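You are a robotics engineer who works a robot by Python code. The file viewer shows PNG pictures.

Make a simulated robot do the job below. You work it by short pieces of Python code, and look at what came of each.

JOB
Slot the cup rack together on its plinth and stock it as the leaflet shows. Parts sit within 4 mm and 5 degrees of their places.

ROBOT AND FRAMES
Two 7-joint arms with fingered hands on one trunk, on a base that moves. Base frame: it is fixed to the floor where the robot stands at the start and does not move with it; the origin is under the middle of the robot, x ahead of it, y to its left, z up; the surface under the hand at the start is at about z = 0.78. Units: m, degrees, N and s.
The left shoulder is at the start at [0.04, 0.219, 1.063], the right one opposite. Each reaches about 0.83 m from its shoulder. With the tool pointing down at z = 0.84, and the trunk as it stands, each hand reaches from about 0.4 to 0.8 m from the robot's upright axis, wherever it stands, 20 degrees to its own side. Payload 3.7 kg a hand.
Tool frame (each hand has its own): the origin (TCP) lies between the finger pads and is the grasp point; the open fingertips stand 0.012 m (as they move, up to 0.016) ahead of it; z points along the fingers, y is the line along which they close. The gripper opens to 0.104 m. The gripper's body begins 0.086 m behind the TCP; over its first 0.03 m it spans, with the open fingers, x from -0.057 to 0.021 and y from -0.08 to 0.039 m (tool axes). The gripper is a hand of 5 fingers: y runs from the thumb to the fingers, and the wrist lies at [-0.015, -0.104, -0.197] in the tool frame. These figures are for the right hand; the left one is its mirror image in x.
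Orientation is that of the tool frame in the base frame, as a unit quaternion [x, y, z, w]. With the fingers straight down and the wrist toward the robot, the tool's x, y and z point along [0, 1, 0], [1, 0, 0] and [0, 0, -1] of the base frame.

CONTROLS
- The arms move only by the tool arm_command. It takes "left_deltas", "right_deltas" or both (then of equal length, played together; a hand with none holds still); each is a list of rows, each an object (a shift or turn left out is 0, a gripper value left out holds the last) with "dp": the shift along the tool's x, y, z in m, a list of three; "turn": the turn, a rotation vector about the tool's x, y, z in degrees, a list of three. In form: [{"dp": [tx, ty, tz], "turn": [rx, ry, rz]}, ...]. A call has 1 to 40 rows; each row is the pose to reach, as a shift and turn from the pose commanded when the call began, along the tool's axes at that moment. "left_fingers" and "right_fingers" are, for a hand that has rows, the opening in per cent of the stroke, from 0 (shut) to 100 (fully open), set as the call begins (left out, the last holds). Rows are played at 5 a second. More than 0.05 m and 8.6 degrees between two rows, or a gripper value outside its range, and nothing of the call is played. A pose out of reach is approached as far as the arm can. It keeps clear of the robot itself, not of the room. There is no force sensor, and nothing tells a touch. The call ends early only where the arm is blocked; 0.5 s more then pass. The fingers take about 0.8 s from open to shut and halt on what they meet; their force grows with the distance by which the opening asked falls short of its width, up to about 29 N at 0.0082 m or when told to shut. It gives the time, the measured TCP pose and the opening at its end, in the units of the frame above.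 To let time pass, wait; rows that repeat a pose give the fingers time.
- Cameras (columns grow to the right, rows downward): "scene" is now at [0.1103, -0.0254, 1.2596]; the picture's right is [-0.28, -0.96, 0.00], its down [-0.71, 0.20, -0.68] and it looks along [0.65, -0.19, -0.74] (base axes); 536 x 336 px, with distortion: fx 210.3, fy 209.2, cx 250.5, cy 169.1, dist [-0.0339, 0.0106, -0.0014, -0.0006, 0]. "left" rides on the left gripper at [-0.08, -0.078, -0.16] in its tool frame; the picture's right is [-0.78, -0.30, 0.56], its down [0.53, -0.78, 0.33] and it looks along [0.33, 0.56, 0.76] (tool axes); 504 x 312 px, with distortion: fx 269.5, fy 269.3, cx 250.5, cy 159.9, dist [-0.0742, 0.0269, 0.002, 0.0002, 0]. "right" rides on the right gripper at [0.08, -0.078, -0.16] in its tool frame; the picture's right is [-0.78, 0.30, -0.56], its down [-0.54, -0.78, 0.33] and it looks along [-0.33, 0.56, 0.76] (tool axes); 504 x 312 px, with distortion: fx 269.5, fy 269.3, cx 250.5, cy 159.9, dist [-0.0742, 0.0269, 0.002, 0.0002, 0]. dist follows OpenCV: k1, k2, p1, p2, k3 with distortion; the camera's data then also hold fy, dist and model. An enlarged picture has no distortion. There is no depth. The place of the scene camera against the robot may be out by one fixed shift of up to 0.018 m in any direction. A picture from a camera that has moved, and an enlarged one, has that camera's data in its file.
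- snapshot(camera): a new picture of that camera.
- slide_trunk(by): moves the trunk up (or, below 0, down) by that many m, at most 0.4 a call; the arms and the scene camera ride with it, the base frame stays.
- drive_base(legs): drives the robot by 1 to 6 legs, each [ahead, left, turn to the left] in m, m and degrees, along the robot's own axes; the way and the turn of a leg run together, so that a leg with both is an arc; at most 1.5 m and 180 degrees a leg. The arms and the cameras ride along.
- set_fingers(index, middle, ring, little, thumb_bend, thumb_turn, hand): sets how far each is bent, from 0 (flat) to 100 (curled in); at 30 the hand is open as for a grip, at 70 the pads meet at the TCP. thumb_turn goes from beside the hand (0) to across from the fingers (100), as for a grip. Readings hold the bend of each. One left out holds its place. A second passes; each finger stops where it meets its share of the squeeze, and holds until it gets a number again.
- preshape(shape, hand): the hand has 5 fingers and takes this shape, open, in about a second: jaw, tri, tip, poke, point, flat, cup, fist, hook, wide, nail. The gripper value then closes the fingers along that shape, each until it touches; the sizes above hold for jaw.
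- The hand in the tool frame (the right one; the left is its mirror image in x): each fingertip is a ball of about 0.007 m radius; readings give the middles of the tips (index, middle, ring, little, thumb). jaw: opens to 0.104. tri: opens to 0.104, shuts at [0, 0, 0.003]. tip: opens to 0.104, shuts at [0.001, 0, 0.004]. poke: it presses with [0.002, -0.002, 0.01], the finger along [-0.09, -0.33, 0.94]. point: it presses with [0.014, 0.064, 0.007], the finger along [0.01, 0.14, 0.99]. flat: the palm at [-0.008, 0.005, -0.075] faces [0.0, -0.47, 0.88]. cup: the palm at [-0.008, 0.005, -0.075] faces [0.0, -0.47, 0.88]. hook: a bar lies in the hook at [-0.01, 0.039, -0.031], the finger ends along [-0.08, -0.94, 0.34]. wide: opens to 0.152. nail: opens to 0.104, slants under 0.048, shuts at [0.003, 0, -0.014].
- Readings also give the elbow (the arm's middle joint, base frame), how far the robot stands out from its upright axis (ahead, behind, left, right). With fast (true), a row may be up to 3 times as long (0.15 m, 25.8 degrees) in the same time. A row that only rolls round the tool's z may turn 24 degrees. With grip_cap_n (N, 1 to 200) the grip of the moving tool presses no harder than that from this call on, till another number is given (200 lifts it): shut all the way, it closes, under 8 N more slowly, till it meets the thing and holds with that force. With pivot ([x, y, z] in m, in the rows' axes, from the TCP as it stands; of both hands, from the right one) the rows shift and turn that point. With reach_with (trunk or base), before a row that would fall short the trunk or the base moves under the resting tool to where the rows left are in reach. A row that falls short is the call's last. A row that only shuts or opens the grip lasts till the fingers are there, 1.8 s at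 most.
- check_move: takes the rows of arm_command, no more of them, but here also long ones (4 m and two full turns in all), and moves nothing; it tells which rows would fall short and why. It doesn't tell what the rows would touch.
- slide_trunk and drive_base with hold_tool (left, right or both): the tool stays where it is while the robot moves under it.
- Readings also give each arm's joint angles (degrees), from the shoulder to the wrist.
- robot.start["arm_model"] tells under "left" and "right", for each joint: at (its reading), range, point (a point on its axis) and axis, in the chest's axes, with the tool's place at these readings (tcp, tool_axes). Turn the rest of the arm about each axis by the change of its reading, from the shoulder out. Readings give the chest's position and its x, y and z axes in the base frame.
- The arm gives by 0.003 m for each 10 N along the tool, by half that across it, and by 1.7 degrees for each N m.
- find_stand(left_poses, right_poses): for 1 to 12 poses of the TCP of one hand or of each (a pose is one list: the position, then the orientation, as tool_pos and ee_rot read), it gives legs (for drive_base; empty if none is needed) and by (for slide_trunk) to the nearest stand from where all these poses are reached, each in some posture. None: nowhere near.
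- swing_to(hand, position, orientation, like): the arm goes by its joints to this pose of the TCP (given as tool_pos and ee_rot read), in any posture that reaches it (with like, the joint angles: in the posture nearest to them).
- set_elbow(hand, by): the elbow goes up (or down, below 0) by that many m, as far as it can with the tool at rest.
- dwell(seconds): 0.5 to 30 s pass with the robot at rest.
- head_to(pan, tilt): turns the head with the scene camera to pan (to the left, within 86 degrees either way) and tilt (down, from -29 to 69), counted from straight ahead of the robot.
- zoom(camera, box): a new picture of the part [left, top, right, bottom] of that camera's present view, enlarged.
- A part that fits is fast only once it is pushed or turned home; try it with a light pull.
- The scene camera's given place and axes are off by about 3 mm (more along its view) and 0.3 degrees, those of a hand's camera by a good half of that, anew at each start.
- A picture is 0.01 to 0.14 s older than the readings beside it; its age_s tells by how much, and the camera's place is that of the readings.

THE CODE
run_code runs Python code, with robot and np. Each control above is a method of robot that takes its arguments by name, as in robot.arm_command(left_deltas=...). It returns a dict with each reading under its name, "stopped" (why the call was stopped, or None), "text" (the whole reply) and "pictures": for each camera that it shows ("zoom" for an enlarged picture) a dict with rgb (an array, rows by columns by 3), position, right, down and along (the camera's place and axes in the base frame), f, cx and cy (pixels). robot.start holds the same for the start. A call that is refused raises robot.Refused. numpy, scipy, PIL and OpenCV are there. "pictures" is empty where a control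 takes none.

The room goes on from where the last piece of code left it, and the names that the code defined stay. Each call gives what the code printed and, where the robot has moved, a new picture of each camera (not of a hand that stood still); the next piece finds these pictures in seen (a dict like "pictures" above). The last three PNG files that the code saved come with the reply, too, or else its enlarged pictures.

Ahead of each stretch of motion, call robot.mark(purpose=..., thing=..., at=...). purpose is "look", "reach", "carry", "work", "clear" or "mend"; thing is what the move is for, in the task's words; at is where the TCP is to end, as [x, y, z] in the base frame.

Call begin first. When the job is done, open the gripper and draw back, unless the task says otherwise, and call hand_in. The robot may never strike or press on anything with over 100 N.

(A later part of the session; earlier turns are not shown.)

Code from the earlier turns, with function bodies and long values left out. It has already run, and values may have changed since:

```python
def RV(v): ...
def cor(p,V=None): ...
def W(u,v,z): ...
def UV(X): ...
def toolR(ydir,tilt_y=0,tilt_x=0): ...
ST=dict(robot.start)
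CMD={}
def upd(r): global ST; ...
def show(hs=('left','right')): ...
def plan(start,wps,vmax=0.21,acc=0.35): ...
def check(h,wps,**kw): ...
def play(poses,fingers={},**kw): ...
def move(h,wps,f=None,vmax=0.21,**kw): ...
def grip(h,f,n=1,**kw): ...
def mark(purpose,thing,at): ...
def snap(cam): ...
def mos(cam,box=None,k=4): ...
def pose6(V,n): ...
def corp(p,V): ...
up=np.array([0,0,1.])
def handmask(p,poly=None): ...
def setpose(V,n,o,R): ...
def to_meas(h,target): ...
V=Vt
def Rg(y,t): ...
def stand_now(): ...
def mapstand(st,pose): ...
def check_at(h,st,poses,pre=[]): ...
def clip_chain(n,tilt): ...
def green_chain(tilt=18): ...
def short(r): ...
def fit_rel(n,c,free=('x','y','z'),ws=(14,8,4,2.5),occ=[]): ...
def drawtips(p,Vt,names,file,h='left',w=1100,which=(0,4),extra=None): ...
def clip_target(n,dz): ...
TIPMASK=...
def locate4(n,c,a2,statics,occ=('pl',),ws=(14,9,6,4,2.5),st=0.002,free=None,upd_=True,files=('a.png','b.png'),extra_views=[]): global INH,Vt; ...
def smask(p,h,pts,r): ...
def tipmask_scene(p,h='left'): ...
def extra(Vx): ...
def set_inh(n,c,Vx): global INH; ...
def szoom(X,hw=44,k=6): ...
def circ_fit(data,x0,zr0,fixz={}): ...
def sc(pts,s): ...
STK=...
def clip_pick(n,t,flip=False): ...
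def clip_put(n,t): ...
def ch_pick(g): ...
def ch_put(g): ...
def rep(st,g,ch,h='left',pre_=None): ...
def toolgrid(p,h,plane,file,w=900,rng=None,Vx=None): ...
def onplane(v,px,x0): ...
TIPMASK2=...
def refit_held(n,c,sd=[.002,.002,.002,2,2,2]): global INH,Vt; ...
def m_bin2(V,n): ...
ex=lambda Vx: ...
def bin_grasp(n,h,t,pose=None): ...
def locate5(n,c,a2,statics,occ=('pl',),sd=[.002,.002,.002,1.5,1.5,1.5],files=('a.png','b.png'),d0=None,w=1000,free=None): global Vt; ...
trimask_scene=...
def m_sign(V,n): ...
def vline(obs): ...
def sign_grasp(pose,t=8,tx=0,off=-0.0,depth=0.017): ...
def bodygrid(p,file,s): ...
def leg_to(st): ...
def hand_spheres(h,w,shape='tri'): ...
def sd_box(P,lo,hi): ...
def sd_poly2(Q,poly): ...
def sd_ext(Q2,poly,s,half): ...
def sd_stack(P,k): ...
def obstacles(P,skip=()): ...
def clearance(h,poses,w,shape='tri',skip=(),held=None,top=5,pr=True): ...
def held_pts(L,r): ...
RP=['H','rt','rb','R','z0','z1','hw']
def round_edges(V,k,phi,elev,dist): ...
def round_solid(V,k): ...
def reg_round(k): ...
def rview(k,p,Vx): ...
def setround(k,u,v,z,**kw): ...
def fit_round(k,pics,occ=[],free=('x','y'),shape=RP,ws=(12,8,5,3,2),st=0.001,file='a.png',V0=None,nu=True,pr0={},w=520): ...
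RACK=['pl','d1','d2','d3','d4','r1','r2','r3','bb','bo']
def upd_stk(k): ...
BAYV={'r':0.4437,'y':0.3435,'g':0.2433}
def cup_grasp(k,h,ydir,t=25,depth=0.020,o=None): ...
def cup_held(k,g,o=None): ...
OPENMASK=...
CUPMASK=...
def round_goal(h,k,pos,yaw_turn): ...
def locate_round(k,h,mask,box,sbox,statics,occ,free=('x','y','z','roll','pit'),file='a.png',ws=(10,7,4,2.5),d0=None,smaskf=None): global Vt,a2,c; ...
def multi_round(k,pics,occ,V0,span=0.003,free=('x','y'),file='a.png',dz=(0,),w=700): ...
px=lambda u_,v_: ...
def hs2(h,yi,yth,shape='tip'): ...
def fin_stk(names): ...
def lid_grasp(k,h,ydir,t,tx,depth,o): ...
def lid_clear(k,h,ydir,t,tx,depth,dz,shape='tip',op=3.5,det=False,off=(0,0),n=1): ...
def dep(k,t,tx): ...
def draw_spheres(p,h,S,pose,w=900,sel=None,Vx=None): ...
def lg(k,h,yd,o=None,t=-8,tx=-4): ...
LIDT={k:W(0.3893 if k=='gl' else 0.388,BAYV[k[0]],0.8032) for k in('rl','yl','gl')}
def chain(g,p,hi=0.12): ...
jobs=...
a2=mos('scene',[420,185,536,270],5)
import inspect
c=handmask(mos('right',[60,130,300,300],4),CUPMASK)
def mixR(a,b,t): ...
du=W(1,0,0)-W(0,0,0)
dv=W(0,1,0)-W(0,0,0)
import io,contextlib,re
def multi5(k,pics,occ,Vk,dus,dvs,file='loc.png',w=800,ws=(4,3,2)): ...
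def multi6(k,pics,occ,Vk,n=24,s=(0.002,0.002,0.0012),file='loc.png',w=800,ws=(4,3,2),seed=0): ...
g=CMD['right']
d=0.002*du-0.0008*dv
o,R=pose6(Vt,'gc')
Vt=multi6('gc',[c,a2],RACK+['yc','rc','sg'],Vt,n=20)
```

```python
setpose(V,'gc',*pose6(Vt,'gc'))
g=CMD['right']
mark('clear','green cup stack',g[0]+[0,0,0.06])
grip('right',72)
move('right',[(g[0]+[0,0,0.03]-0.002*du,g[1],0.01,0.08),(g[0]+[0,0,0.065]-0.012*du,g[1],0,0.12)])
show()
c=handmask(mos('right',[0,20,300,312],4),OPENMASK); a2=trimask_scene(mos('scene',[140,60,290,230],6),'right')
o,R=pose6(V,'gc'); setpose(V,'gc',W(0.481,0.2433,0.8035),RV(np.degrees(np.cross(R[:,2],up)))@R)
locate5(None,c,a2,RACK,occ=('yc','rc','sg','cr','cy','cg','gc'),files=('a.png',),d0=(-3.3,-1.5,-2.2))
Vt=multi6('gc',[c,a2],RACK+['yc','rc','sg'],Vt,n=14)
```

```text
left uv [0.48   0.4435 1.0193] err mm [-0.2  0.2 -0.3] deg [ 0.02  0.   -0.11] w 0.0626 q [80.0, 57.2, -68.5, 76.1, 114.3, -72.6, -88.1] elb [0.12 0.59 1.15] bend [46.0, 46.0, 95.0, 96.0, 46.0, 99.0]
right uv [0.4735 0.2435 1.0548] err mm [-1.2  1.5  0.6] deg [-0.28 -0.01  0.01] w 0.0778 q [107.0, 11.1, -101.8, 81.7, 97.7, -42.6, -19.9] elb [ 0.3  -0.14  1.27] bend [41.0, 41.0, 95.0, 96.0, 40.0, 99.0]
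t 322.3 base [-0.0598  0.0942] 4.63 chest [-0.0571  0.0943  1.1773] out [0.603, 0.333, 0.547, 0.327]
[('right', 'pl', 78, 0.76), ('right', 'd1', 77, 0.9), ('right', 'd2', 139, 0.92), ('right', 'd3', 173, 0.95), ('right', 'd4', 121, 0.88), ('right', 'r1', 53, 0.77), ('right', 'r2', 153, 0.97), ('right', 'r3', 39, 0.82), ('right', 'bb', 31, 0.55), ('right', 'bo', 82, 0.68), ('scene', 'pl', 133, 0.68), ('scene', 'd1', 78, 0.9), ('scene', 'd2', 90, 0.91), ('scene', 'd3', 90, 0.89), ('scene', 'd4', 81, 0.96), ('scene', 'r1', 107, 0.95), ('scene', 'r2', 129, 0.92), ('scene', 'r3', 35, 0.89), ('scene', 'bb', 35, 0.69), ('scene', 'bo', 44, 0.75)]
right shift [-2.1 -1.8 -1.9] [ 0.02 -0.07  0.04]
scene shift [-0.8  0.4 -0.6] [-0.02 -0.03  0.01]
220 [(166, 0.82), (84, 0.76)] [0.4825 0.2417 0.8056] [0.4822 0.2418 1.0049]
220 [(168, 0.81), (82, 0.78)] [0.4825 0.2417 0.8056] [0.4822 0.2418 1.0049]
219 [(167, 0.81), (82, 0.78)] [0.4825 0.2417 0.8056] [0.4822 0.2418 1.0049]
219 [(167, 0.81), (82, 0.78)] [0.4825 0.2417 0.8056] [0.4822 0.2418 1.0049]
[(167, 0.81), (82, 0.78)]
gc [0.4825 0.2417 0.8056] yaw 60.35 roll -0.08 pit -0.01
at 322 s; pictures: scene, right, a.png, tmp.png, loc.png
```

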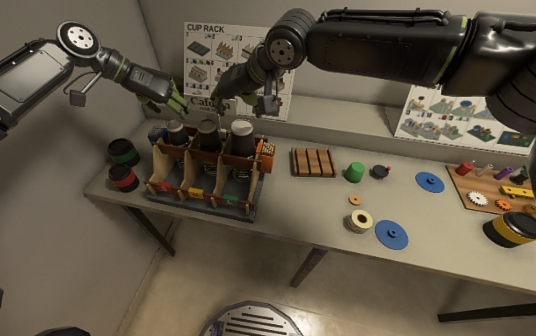

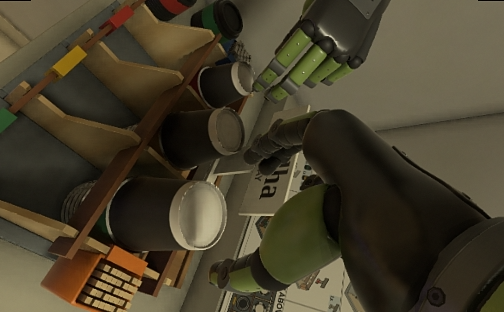

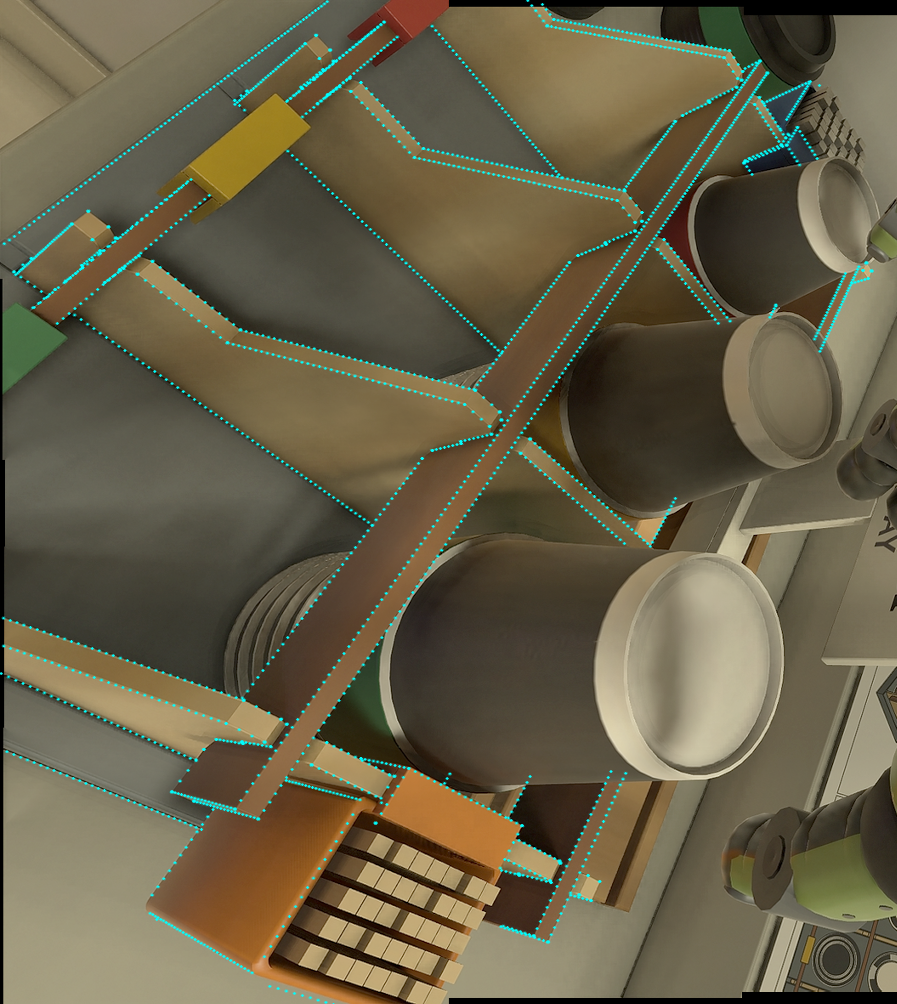

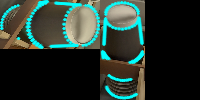

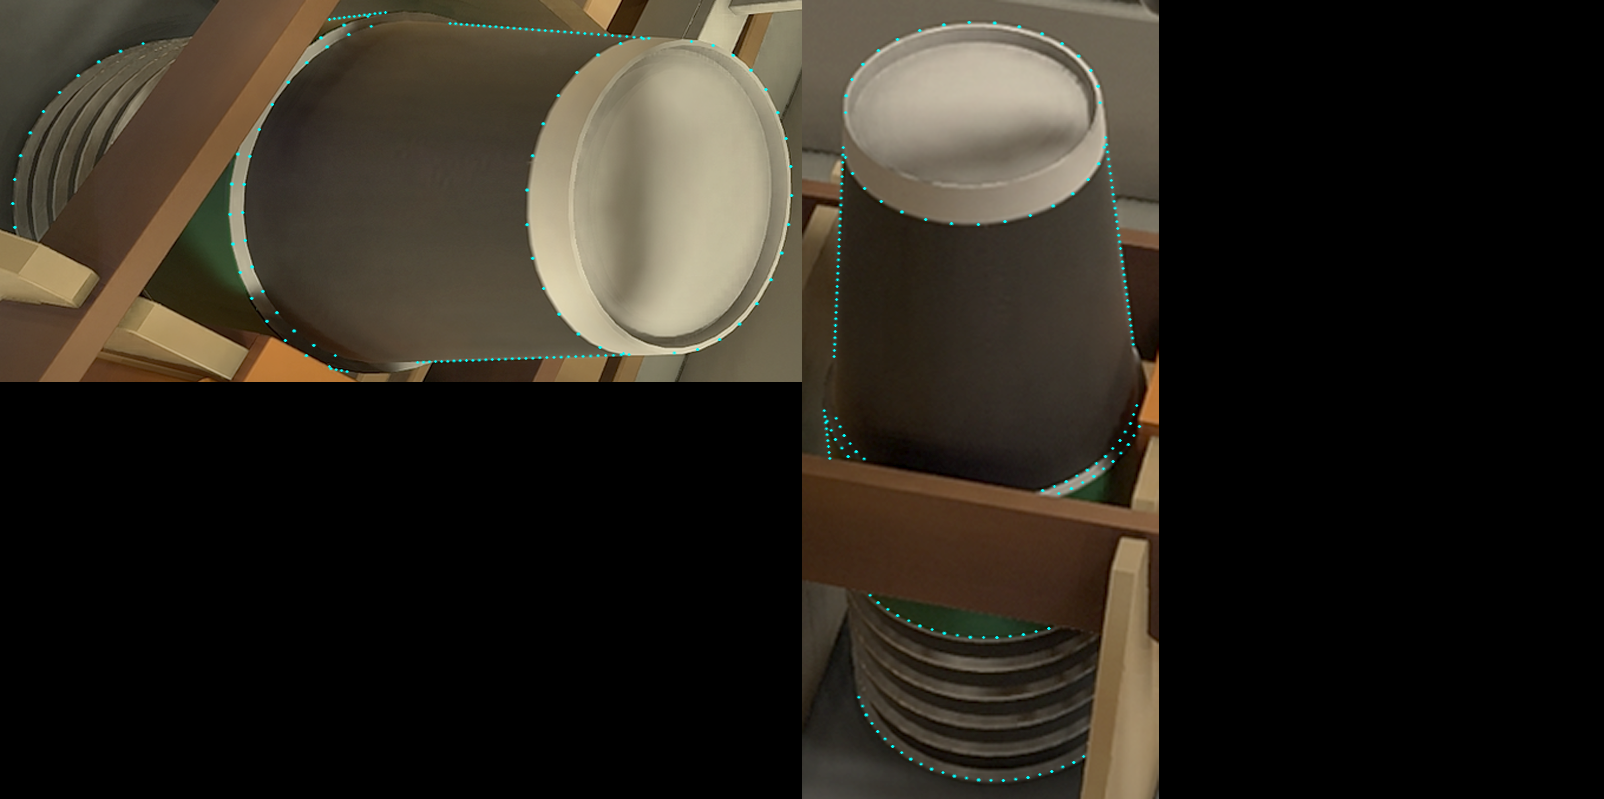

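```python
setpose(V,'gc',*pose6(Vt,'gc')); Vkeep=dict(Vt)
r=multi6('yc',[c,a2],RACK+['gc','rc','sg'],Vt,n=14,file='loc.png')
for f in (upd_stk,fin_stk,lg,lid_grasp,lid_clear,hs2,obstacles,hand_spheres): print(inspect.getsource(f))
print(dep,LIDT,STK)
```

```text
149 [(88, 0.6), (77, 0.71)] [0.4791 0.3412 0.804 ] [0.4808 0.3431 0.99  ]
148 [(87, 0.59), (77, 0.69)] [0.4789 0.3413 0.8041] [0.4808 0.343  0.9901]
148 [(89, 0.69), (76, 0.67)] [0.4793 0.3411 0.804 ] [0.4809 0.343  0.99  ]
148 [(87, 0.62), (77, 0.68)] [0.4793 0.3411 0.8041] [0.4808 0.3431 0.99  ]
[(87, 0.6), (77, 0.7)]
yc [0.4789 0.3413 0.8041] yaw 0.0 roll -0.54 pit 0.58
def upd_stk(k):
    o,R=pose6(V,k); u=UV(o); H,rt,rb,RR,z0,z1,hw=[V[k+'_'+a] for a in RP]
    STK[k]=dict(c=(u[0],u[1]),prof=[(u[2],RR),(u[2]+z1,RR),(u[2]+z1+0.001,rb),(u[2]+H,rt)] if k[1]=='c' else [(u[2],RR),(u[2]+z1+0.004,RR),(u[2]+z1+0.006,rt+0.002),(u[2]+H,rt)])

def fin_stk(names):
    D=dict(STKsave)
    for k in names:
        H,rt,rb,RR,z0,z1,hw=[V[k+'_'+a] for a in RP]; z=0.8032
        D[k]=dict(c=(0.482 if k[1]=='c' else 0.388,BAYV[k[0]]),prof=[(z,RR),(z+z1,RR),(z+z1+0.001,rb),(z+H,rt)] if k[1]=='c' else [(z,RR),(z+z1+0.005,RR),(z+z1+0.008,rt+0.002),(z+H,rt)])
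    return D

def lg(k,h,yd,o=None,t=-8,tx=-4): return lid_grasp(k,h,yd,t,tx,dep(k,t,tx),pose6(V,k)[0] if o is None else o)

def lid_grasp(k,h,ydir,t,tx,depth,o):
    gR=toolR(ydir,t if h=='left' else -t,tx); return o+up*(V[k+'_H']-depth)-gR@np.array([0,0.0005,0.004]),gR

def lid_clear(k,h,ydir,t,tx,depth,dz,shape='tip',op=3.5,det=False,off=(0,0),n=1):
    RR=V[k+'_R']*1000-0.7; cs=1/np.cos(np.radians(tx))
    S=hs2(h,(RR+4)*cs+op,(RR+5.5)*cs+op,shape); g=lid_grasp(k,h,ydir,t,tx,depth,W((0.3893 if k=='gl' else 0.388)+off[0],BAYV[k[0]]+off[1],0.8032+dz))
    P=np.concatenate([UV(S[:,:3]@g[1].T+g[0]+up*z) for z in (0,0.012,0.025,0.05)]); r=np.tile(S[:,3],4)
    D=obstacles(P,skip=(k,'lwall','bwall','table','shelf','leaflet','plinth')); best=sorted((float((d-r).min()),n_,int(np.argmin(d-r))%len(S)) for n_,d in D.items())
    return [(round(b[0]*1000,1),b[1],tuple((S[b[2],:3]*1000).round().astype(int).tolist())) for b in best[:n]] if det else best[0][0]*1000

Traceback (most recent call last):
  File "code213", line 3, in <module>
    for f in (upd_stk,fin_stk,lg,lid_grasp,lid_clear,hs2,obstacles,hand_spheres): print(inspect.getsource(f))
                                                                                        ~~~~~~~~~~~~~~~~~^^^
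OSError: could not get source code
at 322 s; pictures: tmp.png, loc.png
```

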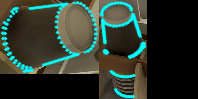

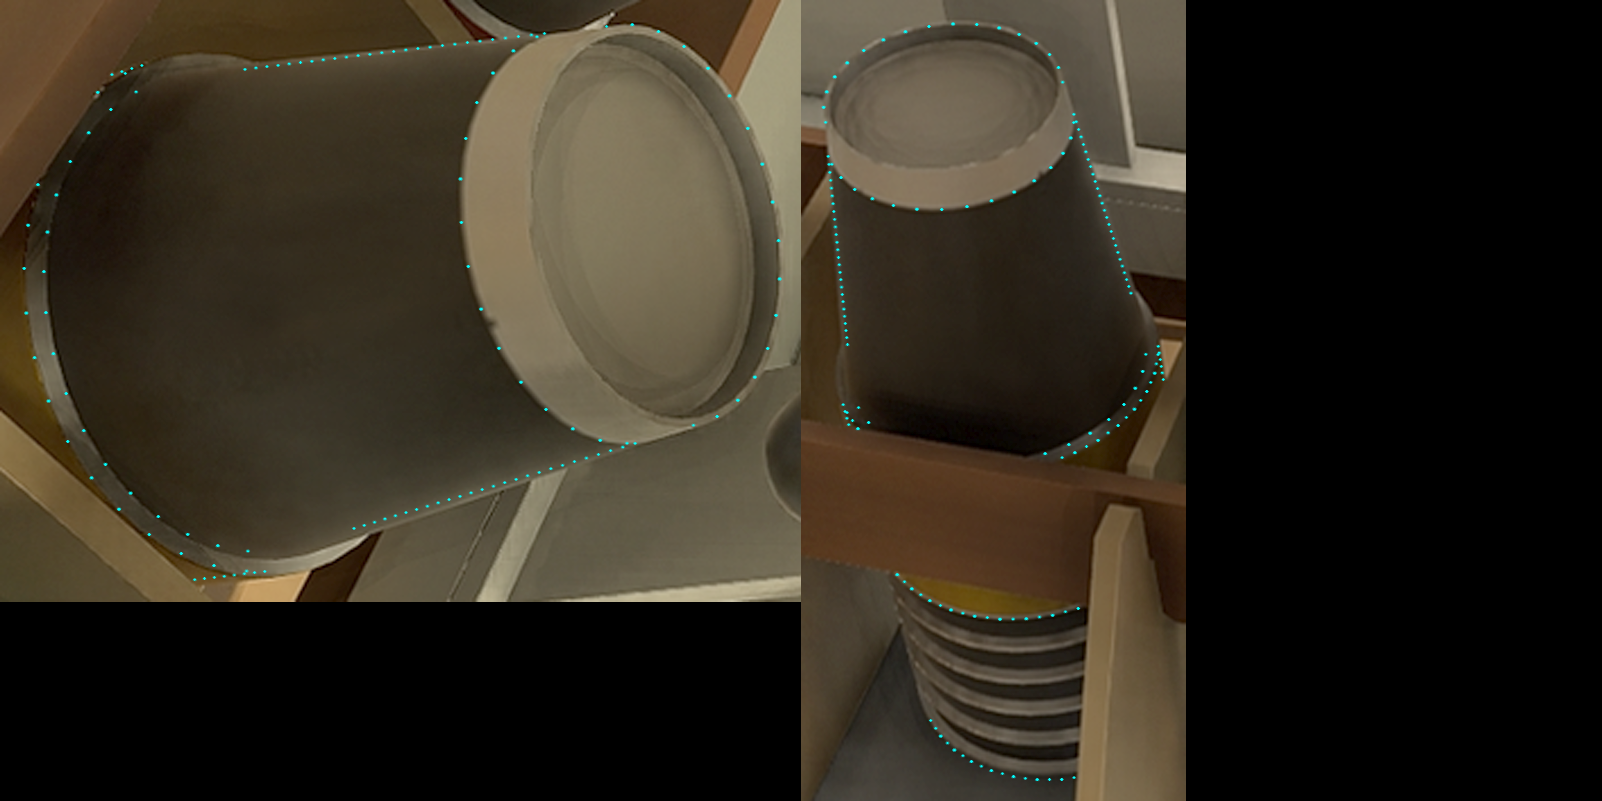

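```python
upd_stk('gc'); STKsave=dict(STK)
print(LIDT); print(STK)
for k in ('rl','gl','yl'): print(k,{a:round(V[k+'_'+a],4) for a in RP}, round(dep(k,-8,-4),4))
print(jobs); 
z1=robot.zoom(camera='scene',box=[90,125,190,200]); z2=robot.zoom(camera='scene',box=[180,20,310,125])
```

```text
{'rl': array([0.5145, 0.2876, 0.8032]), 'yl': array([0.4808, 0.1932, 0.8032]), 'gl': array([0.4484, 0.0984, 0.8032])}
{'gc': {'c': (np.float64(0.4824624836214091), np.float64(0.2416571645012211)), 'prof': [(np.float64(0.8055767884650535), np.float64(0.0401785806562631)), (np.float64(0.9160203123761563), np.float64(0.0401785806562631)), (np.float64(0.9170203123761563), np.float64(0.037863157404344684)), (np.float64(1.0049010615123422), np.float64(0.028077368678767037))]}, 'yl': {'c': (np.float64(0.44237919942139786), np.float64(-0.5286358801085613)), 'prof': [(np.float64(0.779), np.float64(0.039011814340618435)), (np.float64(0.848063760074046), np.float64(0.039011814340618435)), (np.float64(0.850063760074046), np.float64(0.03306346599299467)), (np.float64(0.8615913360087004), np.float64(0.03106346599299467))]}, 'rc': {'c': (np.float64(0.48030097563910445), np.float64(0.44543970396239624)), 'prof': [(np.float64(0.8032), np.float64(0.032150296923538026)), (np.float64(0.9136435239111028), np.float64(0.032150296923538026)), (np.float64(0.9146435239111028), np.float64(0.02937170518840219)), (np.float64(0.9732661833087144), np.float64(0.02191248899491608))]}, 'yc': {'c': (np.float64(0.48099970339872045), np.float64(0.3432497839745853)), 'prof': [(np.float64(0.8032), 0.0366), (np.float64(0.9136435239111028), 0.0366), (np.float64(0.9146435239111028), np.float64(0.033816851865851094)), (np.float64(0.9891862950645604), np.float64(0.02493273350361443))]}, 'rl': {'c': (np.float64(0.3624041539471172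), np.float64(0.6138381756682699)), 'prof': [(np.float64(0.779), np.float64(0.03389680920264822)), (np.float64(0.8479631921759128), np.float64(0.03389680920264822)), (np.float64(0.8499631921759128), np.float64(0.028075331537272777)), (np.float64(0.8616372841045921), np.float64(0.026075331537272775))]}, 'gl': {'c': (np.float64(0.4617514853119876), np.float64(0.6813219303476447)), 'prof': [(np.float64(0.779), np.float64(0.041991913768033184)), (np.float64(0.8478341277367122), np.float64(0.041991913768033184)), (np.float64(0.8498341277367122), np.float64(0.035929436046134695)), (np.float64(0.8615819041310067), np.float64(0.033929436046134694))]}}
rl {'H': np.float64(0.0826), 'rt': np.float64(0.0261), 'rb': np.float64(0.021), 'R': np.float64(0.0339), 'z0': np.float64(0.0341), 'z1': np.float64(0.065), 'hw': 0} 0.0181
gl {'H': np.float64(0.0826), 'rt': np.float64(0.0339), 'rb': np.float64(0.0289), 'R': np.float64(0.042), 'z0': np.float64(0.0342), 'z1': np.float64(0.0648), 'hw': 0} 0.0187
yl {'H': np.float64(0.0826), 'rt': np.float64(0.0311), 'rb': np.float64(0.0261), 'R': np.float64(0.039), 'z0': np.float64(0.034), 'z1': np.float64(0.0651), 'hw': 0} 0.0185
{'gc': ('right', (array([ 0.227 , -0.473 ,  0.9616]), array([[-0.1631,  0.9837,  0.0761],
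       [ 0.8915,  0.18  , -0.4157],
       [-0.4226,  0.    , -0.9063]])), (array([0.534 , 0.0668, 0.9858]), array([[-0.8536,  0.3359,  0.3981],
       [ 0.3045,  0.9419, -0.142 ],
       [-0.4226,  0.    , -0.9063]])), 0.19), 'rl': ('left', (array([0.5467, 0.4567, 0.8474]), array([[-0.2625,  0.9593,  0.1041],
       [ 0.9549,  0.2738, -0.1154],
       [-0.1392,  0.0691, -0.9879]])), (array([0.5136, 0.2877, 0.8716]), array([[-0.4553,  0.8814,  0.1258],
       [ 0.8794,  0.4672, -0.0912],
       [-0.1392,  0.0691, -0.9879]])), 0.12), 'gl': ('left', (array([0.6629, 0.4868, 0.8468]), array([[-0.4243,  0.8972,  0.1225],
       [ 0.8948,  0.4362, -0.0956],
       [-0.1392,  0.0691, -0.9879]])), (array([0.4475, 0.0985, 0.871 ]), array([[-0.4705,  0.8731,  0.1273],
       [ 0.8713,  0.4825, -0.089 ],
       [-0.1392,  0.0691, -0.9879]])), 0.12), 'yl': ('right', (array([ 0.2382, -0.6461,  0.847 ]), array([[ 0.8544,  0.496 ,  0.1551],
       [ 0.5007, -0.8656,  0.01  ],
       [ 0.1392,  0.0691, -0.9879]])), (array([0.48  , 0.1937, 0.8712]), array([[ 0.909 ,  0.3868,  0.1551],
       [ 0.3928, -0.9196, -0.009 ],
       [ 0.1392,  0.0691, -0.9879]])), 0.13)}
at 322 s; pictures: 2212_zoom.png, 2213_zoom.png
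```

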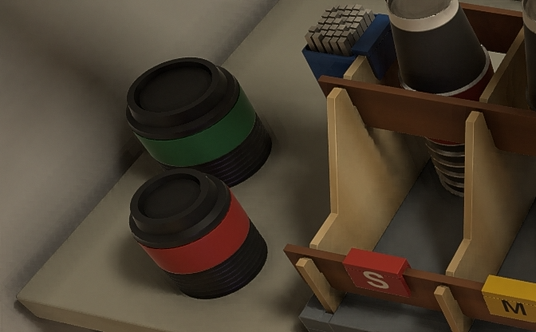

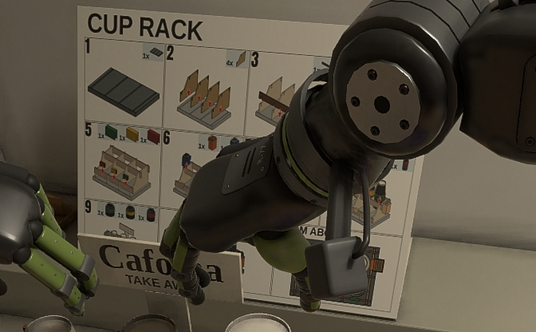

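```python
def lid_clear2(k,h,ydir,t,tx,depth,shape,op=3.5,det=False,off=(0,0),n=1,RR=None):
    RR=(V[k+'_rt']*1000+1) if RR is None else RR; cs=1/np.cos(np.radians(tx))
    S=hs2(h,(RR+4)*cs+op,(RR+5.5)*cs+op,shape); g=lid_grasp(k,h,ydir,t,tx,depth,W((0.3893 if k=='gl' else 0.388)+off[0],BAYV[k[0]]+off[1],0.804))
    P=np.concatenate([UV(S[:,:3]@g[1].T+g[0]+up*z) for z in (0,0.012,0.025,0.05)]); r=np.tile(S[:,3],4)
    D=obstacles(P,skip=('rl','gl','yl','lwall','bwall','table','shelf','leaflet','plinth')); best=sorted((float((d-r).min()),n_,int(np.argmin(d-r))%len(S)) for n_,d in D.items())
    return [(round(b[0]*1000,1),b[1],tuple((S[b[2],:3]*1000).round().astype(int).tolist())) for b in best[:n]] if det else best[0][0]*1000
for k,h in (('rl','left'),('gl','left'),('yl','right')):
  for shape in ('tip','tri'):
    print(k,h,shape)
    for t,tx in ((0,0),(-8,0),(8,0),(-8,-4)):
        print('  ',t,tx,[(y,round(lid_clear2(k,h,y,t,tx,0.006,shape),1)) for y in (-120,-105,-90,-75,-60,-50,-40,-30,0,30,40,50,60,75,90)])
```

```text
rl left tip
   0 0 [(-120, -1.3), (-105, -4.4), (-90, -8.2), (-75, -8.2), (-60, -8.2), (-50, -8.2), (-40, -8.0), (-30, -4.5), (0, -11.2), (30, -7.9), (40, -4.3), (50, 0.5), (60, 0.7), (75, -1.8), (90, -0.5)]
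   -8 0 [(-120, -5.3), (-105, -11.1), (-90, -11.3), (-75, -9.6), (-60, -9.6), (-50, -10.2), (-40, -12.6), (-30, -7.9), (0, -11.2), (30, -5.0), (40, -0.5), (50, 2.2), (60, -1.3), (75, -2.5), (90, 0.9)]
   8 0 [(-120, -2.1), (-105, -3.8), (-90, 0.0), (-75, -2.9), (-60, -2.1), (-50, -3.2), (-40, -1.7), (-30, -1.4), (0, -11.2), (30, -10.8), (40, -8.0), (50, -3.9), (60, 1.3), (75, -3.0), (90, -2.0)]
   -8 -4 [(-120, -7.0), (-105, -12.2), (-90, -11.3), (-75, -8.7), (-60, -8.3), (-50, -10.7), (-40, -10.7), (-30, -4.8), (0, -8.2), (30, -2.2), (40, 2.1), (50, 4.3), (60, 2.3), (75, -1.1), (90, -0.8)]
rl left tri
   0 0 [(-120, -1.3), (-105, -4.4), (-90, -8.2), (-75, -8.2), (-60, -8.2), (-50, -8.2), (-40, -9.5), (-30, -12.8), (0, -13.2), (30, -9.9), (40, -6.7), (50, -5.4), (60, -3.9), (75, -2.4), (90, -3.5)]
   -8 0 [(-120, -5.3), (-105, -11.1), (-90, -11.3), (-75, -9.6), (-60, -9.6), (-50, -10.2), (-40, -13.2), (-30, -11.7), (0, -13.2), (30, -6.9), (40, -6.1), (50, -4.9), (60, -5.0), (75, -1.0), (90, -2.4)]
   8 0 [(-120, -2.1), (-105, -3.8), (-90, -3.7), (-75, -2.7), (-60, -3.9), (-50, -3.0), (-40, -5.7), (-30, -9.9), (0, -13.2), (30, -12.7), (40, -10.4), (50, -6.8), (60, -3.7), (75, -2.6), (90, -3.8)]
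   -8 -4 [(-120, -7.0), (-105, -12.2), (-90, -11.3), (-75, -8.7), (-60, -8.3), (-50, -10.7), (-40, -11.2), (-30, -13.3), (0, -11.1), (30, -4.1), (40, -3.8), (50, -2.3), (60, -4.0), (75, 0.2), (90, -0.8)]
gl left tip
   0 0 [(-120, -4.9), (-105, -9.5), (-90, -8.2), (-75, -8.2), (-60, -8.2), (-50, -8.2), (-40, -8.2), (-30, -5.8), (0, -13.4), (30, -10.5), (40, -6.7), (50, -1.7), (60, -1.3), (75, -6.4), (90, -6.2)]
   -8 0 [(-120, -13.9), (-105, -12.4), (-90, -11.4), (-75, -14.2), (-60, -10.9), (-50, -11.5), (-40, -11.3), (-30, -9.2), (0, -13.4), (30, -7.6), (40, -2.9), (50, 1.0), (60, -3.2), (75, -7.0), (90, -6.2)]
   8 0 [(-120, -6.5), (-105, -8.8), (-90, -6.0), (-75, -7.9), (-60, -5.3), (-50, -5.3), (-40, -3.0), (-30, -4.6), (0, -13.4), (30, -13.4), (40, -10.4), (50, -6.2), (60, -0.7), (75, -5.8), (90, -6.2)]
   -8 -4 [(-120, -16.0), (-105, -12.5), (-90, -11.4), (-75, -12.9), (-60, -9.6), (-50, -9.7), (-40, -12.0), (-30, -6.1), (0, -11.8), (30, -5.5), (40, -0.9), (50, 2.8), (60, -1.6), (75, -5.9), (90, -6.2)]
gl left tri
   0 0 [(-120, -4.9), (-105, -9.5), (-90, -9.7), (-75, -8.2), (-60, -8.2), (-50, -8.2), (-40, -12.0), (-30, -12.4), (0, -13.4), (30, -12.5), (40, -9.2), (50, -7.3), (60, -7.9), (75, -5.5), (90, -8.4)]
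   -8 0 [(-120, -13.9), (-105, -12.4), (-90, -11.4), (-75, -14.2), (-60, -10.9), (-50, -11.6), (-40, -11.7), (-30, -11.8), (0, -13.4), (30, -9.9), (40, -7.1), (50, -6.9), (60, -9.1), (75, -5.7), (90, -6.2)]
   8 0 [(-120, -6.5), (-105, -8.8), (-90, -7.1), (-75, -6.3), (-60, -8.0), (-50, -5.2), (-40, -8.1), (-30, -12.5), (0, -13.4), (30, -12.3), (40, -12.9), (50, -9.1), (60, -6.7), (75, -5.8), (90, -8.5)]
   -8 -4 [(-120, -16.0), (-105, -12.5), (-90, -11.4), (-75, -12.9), (-60, -9.6), (-50, -10.0), (-40, -13.6), (-30, -12.7), (0, -13.5), (30, -8.6), (40, -5.4), (50, -5.4), (60, -8.2), (75, -4.3), (90, -6.2)]
yl right tip
   0 0 [(-120, -3.4), (-105, -7.4), (-90, -3.2), (-75, -5.1), (-60, -0.4), (-50, -0.2), (-40, -5.1), (-30, -8.9), (0, -12.2), (30, -4.5), (40, -8.0), (50, -8.2), (60, -8.2), (75, -8.2), (90, -8.2)]
   -8 0 [(-120, -4.9), (-105, -6.6), (-90, -3.2), (-75, -5.7), (-60, -2.5), (-50, 1.1), (-40, -1.3), (-30, -5.9), (0, -12.2), (30, -7.9), (40, -12.6), (50, -10.2), (60, -9.6), (75, -9.6), (90, -11.3)]
   8 0 [(-120, -16.2), (-105, -7.0), (-90, -4.2), (-75, -4.5), (-60, 0.8), (-50, -4.6), (-40, -8.8), (-30, -11.8), (0, -12.2), (30, -1.9), (40, -1.7), (50, -4.1), (60, -3.9), (75, -5.6), (90, -3.4)]
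   -8 -4 [(-120, -6.0), (-105, -9.2), (-90, -3.7), (-75, -4.3), (-60, -0.4), (-50, 3.3), (-40, 1.3), (-30, -3.1), (0, -9.2), (30, -4.8), (40, -10.7), (50, -10.7), (60, -8.3), (75, -8.7), (90, -11.3)]
yl right tri
   0 0 [(-120, -3.4), (-105, -7.4), (-90, -6.6), (-75, -3.5), (-60, -6.8), (-50, -6.6), (-40, -7.6), (-30, -10.8), (0, -12.2), (30, -13.6), (40, -10.3), (50, -8.2), (60, -8.2), (75, -8.2), (90, -8.2)]
   -8 0 [(-120, -4.9), (-105, -6.6), (-90, -4.6), (-75, -4.1), (-60, -7.9), (-50, -5.9), (-40, -7.0), (-30, -7.8), (0, -12.2), (30, -11.4), (40, -13.4), (50, -10.2), (60, -9.6), (75, -9.6), (90, -11.3)]
   8 0 [(-120, -16.2), (-105, -7.0), (-90, -7.2), (-75, -4.2), (-60, -5.6), (-50, -7.5), (-40, -11.3), (-30, -13.7), (0, -12.2), (30, -10.8), (40, -6.5), (50, -4.0), (60, -6.4), (75, -4.6), (90, -5.6)]
   -8 -4 [(-120, -6.0), (-105, -9.2), (-90, -3.7), (-75, -3.0), (-60, -7.1), (-50, -4.4), (-40, -4.9), (-30, -5.9), (0, -12.2), (30, -13.2), (40, -12.0), (50, -10.7), (60, -8.3), (75, -8.7), (90, -11.3)]
at 322 s; pictures: none, as the robot has not moved
```

```python
for k,h,y in (('rl','left',47),('gl','left',48),('yl','right',-47)):
    print(k,'rim ',lid_clear(k,h,y,-8,-4,dep(k,-8,-4),0.002,det=True,n=4))
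    print(k,'boss',lid_clear2(k,h,y,-8,-4,0.006,'tip',det=True,n=4))
    best=[]
    for t in (-20,-16,-12,-8,-4):
        for tx in (-8,-6,-4,-2,0):
            for yy in (38,41,44,47,50,53):
                best.append((round(lid_clear2(k,h,np.sign(y)*yy,t,tx,0.006,'tip'),1),t,tx,yy))
    best.sort(reverse=True); print(best[:6]); print([b for b in best if b[2]>=-2][:4],[b for b in best if b[2]>=-4][:4])
```

```text
rl rim  [(4.7, 'd1', (-5, 46, -38)), (4.8, 'r2', (-5, 46, -38)), (7.3, 'cr', (0, -42, 4)), (7.8, 'd2', (0, -42, 4))]
rl boss [(5.6, 'd1', (-5, 45, -38)), (5.7, 'r2', (-5, 45, -38)), (12.2, 'cr', (0, -36, 4)), (17.6, 'r1', (0, -36, 4))]
[(8.1, -8, -8, 47), (7.3, -12, -8, 44), (7.2, -8, -8, 50), (7.1, -4, -8, 50), (6.9, -4, -8, 53), (6.8, -8, -6, 47)]
[(4.5, -8, -2, 47), (4.0, -12, -2, 44), (3.8, -4, -2, 50), (3.6, -4, -2, 53)] [(5.6, -8, -4, 47), (4.9, -4, -4, 50), (4.9, -12, -4, 44), (4.8, -4, -4, 53)]
gl rim  [(1.3, 'r2', (-2, 50, -13)), (1.3, 'd3', (-2, 50, -13)), (1.4, 'd4', (0, -50, 4)), (4.1, 'r1', (0, -50, 4))]
gl boss [(3.5, 'r2', (-2, 47, -13)), (3.8, 'd3', (-2, 47, -13)), (12.4, 'cg', (0, -44, 4)), (12.9, 'd4', (0, -44, 4))]
[(4.6, -4, -8, 50), (4.2, -8, -8, 47), (3.9, -12, -8, 47), (3.9, -16, -8, 44), (3.7, -4, -6, 50), (3.6, -8, -8, 50)]
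[(2.1, -8, -2, 47), (2.0, -8, -2, 50), (1.8, -4, -2, 53), (1.6, -4, -2, 50)] [(2.9, -8, -4, 47), (2.8, -8, -4, 50), (2.6, -4, -4, 50), (2.4, -12, -4, 47)]
yl rim  [(2.7, 'd3', (2, 48, -13)), (3.0, 'r2', (2, 48, -13)), (4.2, 'd2', (0, -47, 4)), (4.4, 'r1', (0, -47, 4))]
yl boss [(4.6, 'd3', (5, 46, -38)), (4.9, 'r2', (5, 46, -38)), (11.1, 'cy', (0, -41, 4)), (14.9, 'r1', (0, -41, 4))]
[(6.0, -8, -8, 47), (6.0, -12, -8, 44), (5.6, -4, -8, 50), (5.6, -8, -6, 47), (5.2, -4, -6, 50), (5.2, -16, -8, 41)]
[(3.6, -8, -2, 47), (3.1, -4, -2, 50), (3.0, -12, -2, 44), (2.6, -4, -2, 53)] [(4.6, -8, -4, 47), (4.2, -4, -4, 50), (3.9, -12, -4, 44), (3.6, -8, -2, 47)]
at 322 s; pictures: none, as the robot has not moved
```

```python
gR=lg('rl','left',35); gY=lg('yl','right',-40)
L0=CMD['left']; R0=CMD['right']
wl=[(W(0.45,0.46,1.05),mixR(L0[1],toolR(-20,8,0),0.35),0.03),(W(0.39,0.54,1.04),toolR(-10,3,0),0.05),(gR[0]+up*0.085,gR[1])]
wr=[(W(0.44,0.20,1.085),mixR(R0[1],toolR(25,-10,0),0.1),0.03),(W(0.40,-0.15,1.09),toolR(25,-10,0),0.1),(gY[0]+up*0.10,gY[1])]
pl_=plan(L0,wl); pr_=plan(R0,wr); print(len(pl_),len(pr_))
clearance('left',[L0]+pl_,0.063,'tri'); clearance('right',[R0]+pr_,0.078,'tri')
check('left',wl); check('right',wr)
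clearance('left',[(gR[0]+up*0.085,gR[1]),gR],0.085,'tip',skip=('rl',)); clearance('right',[(gY[0]+up*0.1,gY[1]),gY],0.095,'tip',skip=('yl',))
```

```text
22 23
[(29.0, 'sg', 'row 0.0', (9, 38, 4)), (35.7, 'rc', 'row 0.0', (0, -38, 4)), (35.7, 'yc', 'row 0.0', (-8, 38, 4)), (56.0, 'rl', 'row 22.0', (0, -38, 4)), (58.6, 'bb', 'row 16.7', (-8, 38, 4))]
[(35.1, 'sg', 'row 0.0', (-9, 46, 4)), (39.3, 'gc', 'row 0.0', (0, -46, 4)), (58.5, 'yc', 'row 0.0', (8, 46, 4)), (70.3, 'yl', 'row 23.0', (0, -46, 4)), (93.9, 'bo', 'row 0.0', (0, -46, 4))]
22 every row is in reach
left fingertips at the last pose, as now bent (base frame): [[0.586, 0.459, 0.932], [0.581, 0.475, 0.93], [0.526, 0.485, 0.984], [0.522, 0.496, 0.988], [0.508, 0.446, 0.927]]
23 every row is in reach
right fingertips at the last pose, as now bent (base frame): [[0.268, -0.679, 0.948], [0.254, -0.687, 0.946], [0.204, -0.651, 0.998], [0.193, -0.656, 1.003], [0.215, -0.604, 0.941]]
[(19.9, 'gl', 'row 1.0', (-4, 56, -13)), (51.6, 'table', 'row 1.0', (0, -50, 4)), (63.9, 'r1', 'row 1.0', (0, -56, -18)), (69.5, 'plinth', 'row 1.0', (0, -50, 4)), (76.4, 'd1', 'row 1.0', (0, -56, -18))]
[(50.8, 'table', 'row 1.0', (0, -54, 4)), (218.2, 'shelf', 'row 1.0', (4, 62, -13)), (432.2, 'bwall', 'row 0.0', (4, 62, -13)), (552.2, 'bo', 'row 1.0', (80, -84, -166)), (581.9, 'r2', 'row 1.0', (80, -84, -166))]
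at 322 s; pictures: scene
```

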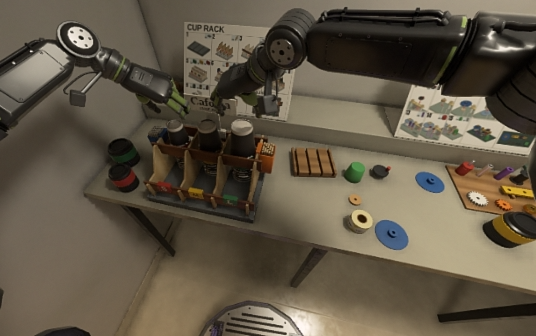

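```python
mark('reach','red lid stack',gR[0])
play({'left':pl_,'right':pr_},{'left':82})
upd(robot.preshape(shape='tip',hand='left'))
show(); HAND='left'
snap('left') 
```

```text
left uv [0.3605 0.6151 0.9335] err mm [-0.9  1.2  1.1] deg [ 0.02  0.18 -0.18] w 0.1017 q [69.0, 89.3, -79.6, 108.2, 53.1, -50.8, 66.5] elb [-0.04  0.63  1.17] bend [31.0, 92.0, 95.0, 96.0, 30.0, 97.0]
right uv [ 0.4392 -0.5276  0.9479] err mm [-2.3  0.9  0.9] deg [-0.01  0.05  0.27] w 0.0778 q [115.3, 92.6, -121.7, 82.5, 66.3, -47.3, 48.4] elb [ 0.03 -0.43  1.17] bend [41.0, 41.0, 95.0, 96.0, 40.0, 99.0]
t 328.8 base [-0.0598  0.0942] 4.63 chest [-0.06    0.0925  1.1763] out [0.526, 0.335, 0.595, 0.725]
at 329 s; pictures: scene, right, left
```

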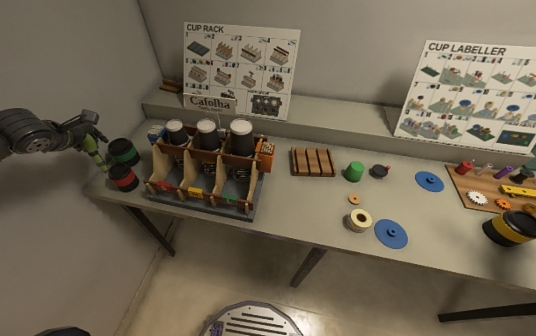

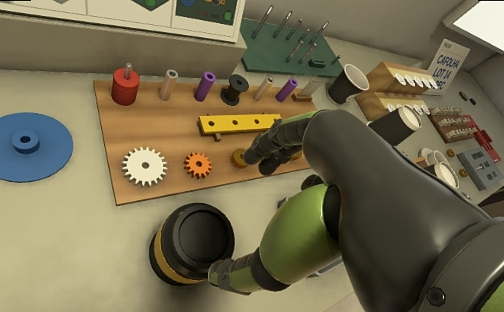

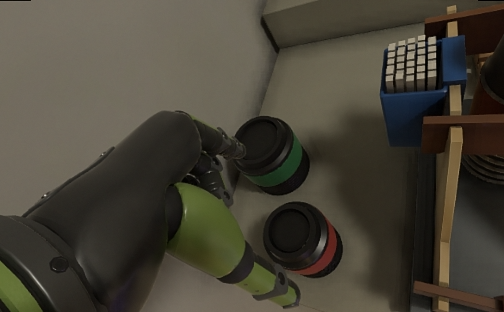

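```python
c=mos('left',[220,0,504,312],4); a2=mos('scene',[100,110,290,230],6)
print(TIPMASK, TIPMASK2)
c=handmask(c,[(0,100),(200,105),(247,140),(247,165),(238,205),(262,252),(303,280),(303,312),(0,312)])
locate5(None,c,a2,RACK,occ=('yc','rc','gc','sg','cr','cy','cg','rl','gl'),files=('a.png',))
Vl=dict(Vt)
r=fit_round('rl',[c,a2],['gl'],free=('x','y','z'),shape=[],nu=False,ws=(8,5,3,2),file='rl.png',w=700,V0=Vl)
r2=fit_round('gl',[c,a2],['rl'],free=('x','y','z'),shape=[],nu=False,ws=(8,5,3,2),file='gl.png',w=700,V0=Vl)
```

```text
[(-50, 215), (100, 148), (165, 108), (197, 112), (231, 146), (259, 180), (244, 190), (248, 232), (283, 234), (284, 260), (240, 275), (165, 283), (150, 330), (-50, 330)] [(-50, 215), (100, 148), (165, 108), (197, 112), (231, 146), (255, 176), (243, 186), (246, 236), (268, 229), (283, 240), (284, 260), (240, 275), (165, 283), (150, 330), (-50, 330)]
[('left', 'pl', 21, 1.0), ('left', 'd1', 204, 0.88), ('left', 'r1', 23, 0.91), ('left', 'r2', 46, 1.0), ('left', 'r3', 13, 0.92), ('left', 'bb', 105, 0.54), ('scene', 'pl', 134, 0.71), ('scene', 'd1', 79, 0.85), ('scene', 'd2', 90, 0.89), ('scene', 'd3', 93, 0.95), ('scene', 'd4', 86, 0.81), ('scene', 'r1', 108, 0.88), ('scene', 'r2', 133, 0.9), ('scene', 'r3', 33, 0.91), ('scene', 'bb', 37, 0.46), ('scene', 'bo', 44, 0.73)]
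left shift [-0.9 -0.6 -0.5] [-0.01 -0.09  0.07]
scene shift [-0.7  0.7 -0.2] [-0.03  0.01  0.01]
[(159, 0.84), (106, 0.91)]
rl [0.3629 0.6164 0.7771] yaw 0.0 roll 0.0 pit 0.0
[(131, 0.95), (100, 1.0)]
gl [0.4624 0.684  0.7771] yaw 0.0 roll 0.0 pit 0.0
at 329 s; pictures: a.png, rl.png, gl.png
```

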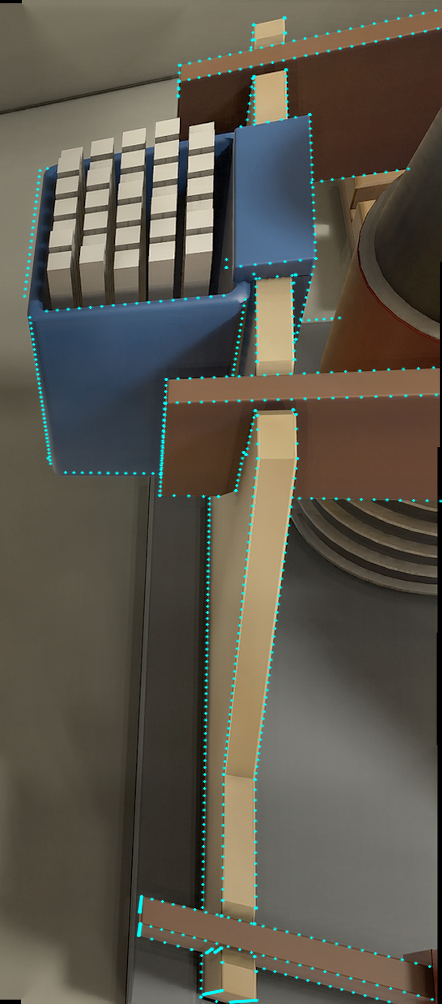

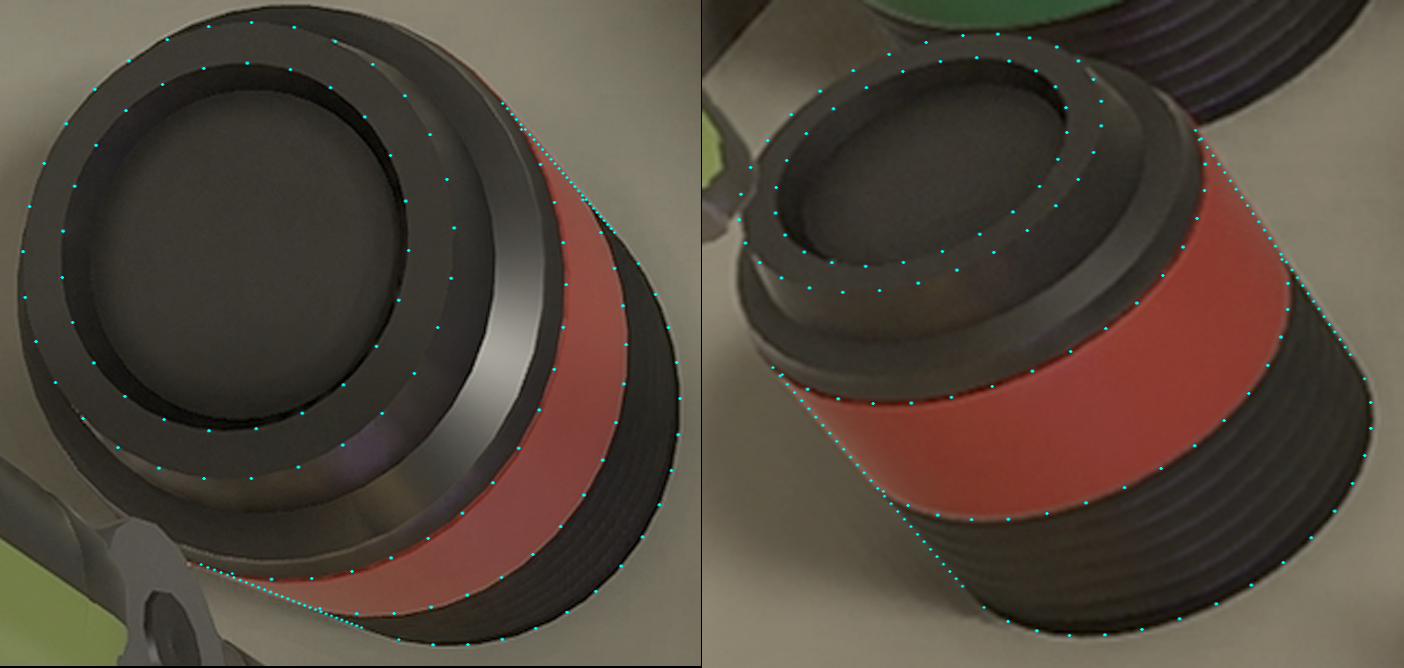

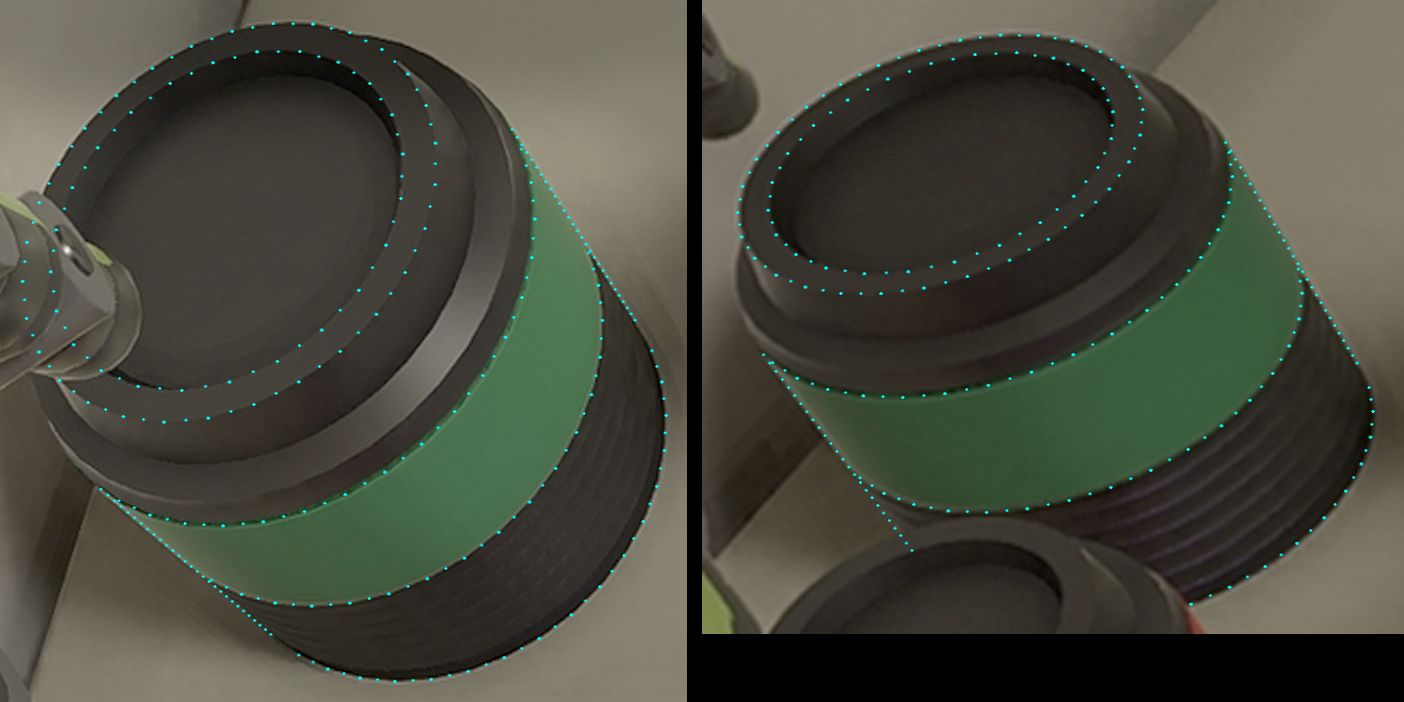

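```python
setpose(V,'rl',*pose6(r,'rl')); setpose(V,'gl',*pose6(r2,'gl')); upd_stk('rl'); upd_stk('gl')
print([k for k in ST.keys()])
for k in ST:
    if 'tip' in k or 'finger' in k: print(k,ST[k])
for w in (0.068,0.078,0.084,0.1017):
    S=hand_spheres('left',w,'tip'); print(w,(S[S[:,2]>0][:,:4]*1000).round(1).tolist())
```

```text
['stopped', 'text', 't', 'left_tool_pos', 'left_ee_rot', 'left_gripper_width', 'left_shape', 'left_bend', 'left_fingertips', 'left_joint angles', 'left_elbow', 'right_tool_pos', 'right_ee_rot', 'right_gripper_width', 'right_shape', 'right_bend', 'right_fingertips', 'right_joint angles', 'right_elbow', 'trunk travel left (down, up)', 'robot x, y, heading', 'stands out', 'chest position', 'chest axes', 'head pan, tilt', 'pictures', 'arm_model', "left joints allow a turn about the tool's z of", "right joints allow a turn about the tool's z of"]
left_fingertips [[-0.0007, 0.0557, 0.0034], [0.0093, -0.0043, -0.0459], [0.024, -0.0076, -0.0552], [0.0357, -0.0079, -0.0623], [0.0006, -0.059, 0.002]]
right_fingertips [[0.0083, 0.0455, 0.0034], [-0.0081, 0.0451, 0.0046], [-0.0249, -0.0074, -0.0553], [-0.0369, -0.0075, -0.0618], [0.0002, -0.0455, 0.003]]
0.068 [[-1.0, 41.0, 4.0, 8.0], [0.0, -41.0, 4.0, 9.5]]
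0.078 [[-1.0, 46.0, 4.0, 8.0], [0.0, -46.0, 4.0, 9.5]]
0.084 [[-1.0, 49.0, 4.0, 8.0], [0.0, -49.0, 4.0, 9.5]]
0.1017 [[-1.0, 57.8, 4.0, 8.0], [0.0, -57.8, 4.0, 9.5]]
at 329 s; pictures: none, as the robot has not moved
```

```python
def camshift(c,Vx): return corp(c,Vx)['position']-cor(c)['position']
sh=camshift(c,Vl)
gR=lg('rl','left',35); gc_=to_meas('left',(gR[0]-sh,gR[1]))
print(UV(gc_[0]))
mark('reach','red lid stack',gR[0])
move('left',[(gc_[0]+up*0.03,gc_[1],0.01,0.12),(gc_[0],gc_[1],0,0.07)],f=83)
show()
c=mos('left',[180,100,420,312],4)
```

```text
[0.3638 0.6158 0.845 ]
left uv [0.3626 0.6159 0.8453] err mm [-1.2  0.1  0.3] deg [ 0.2  -0.17  0.02] w 0.0884 q [59.4, 84.1, -84.9, 102.3, 38.2, -40.4, 80.2] elb [-0.02  0.63  1.15] bend [36.0, 93.0, 95.0, 96.0, 36.0, 98.0]
right uv [ 0.4393 -0.5277  0.9479] err mm [-2.1  0.9  0.9] deg [-0.01  0.05  0.27] w 0.0778 q [115.3, 92.6, -121.7, 82.5, 66.3, -47.3, 48.4] elb [ 0.03 -0.43  1.17] bend [41.0, 41.0, 95.0, 96.0, 40.0, 99.0]
t 330.7 base [-0.0598  0.0942] 4.63 chest [-0.0599  0.0926  1.1763] out [0.521, 0.335, 0.592, 0.725]
at 331 s; pictures: scene, left, 2255_zoom.png, 2256_zoom.png, 2257_zoom.png
```

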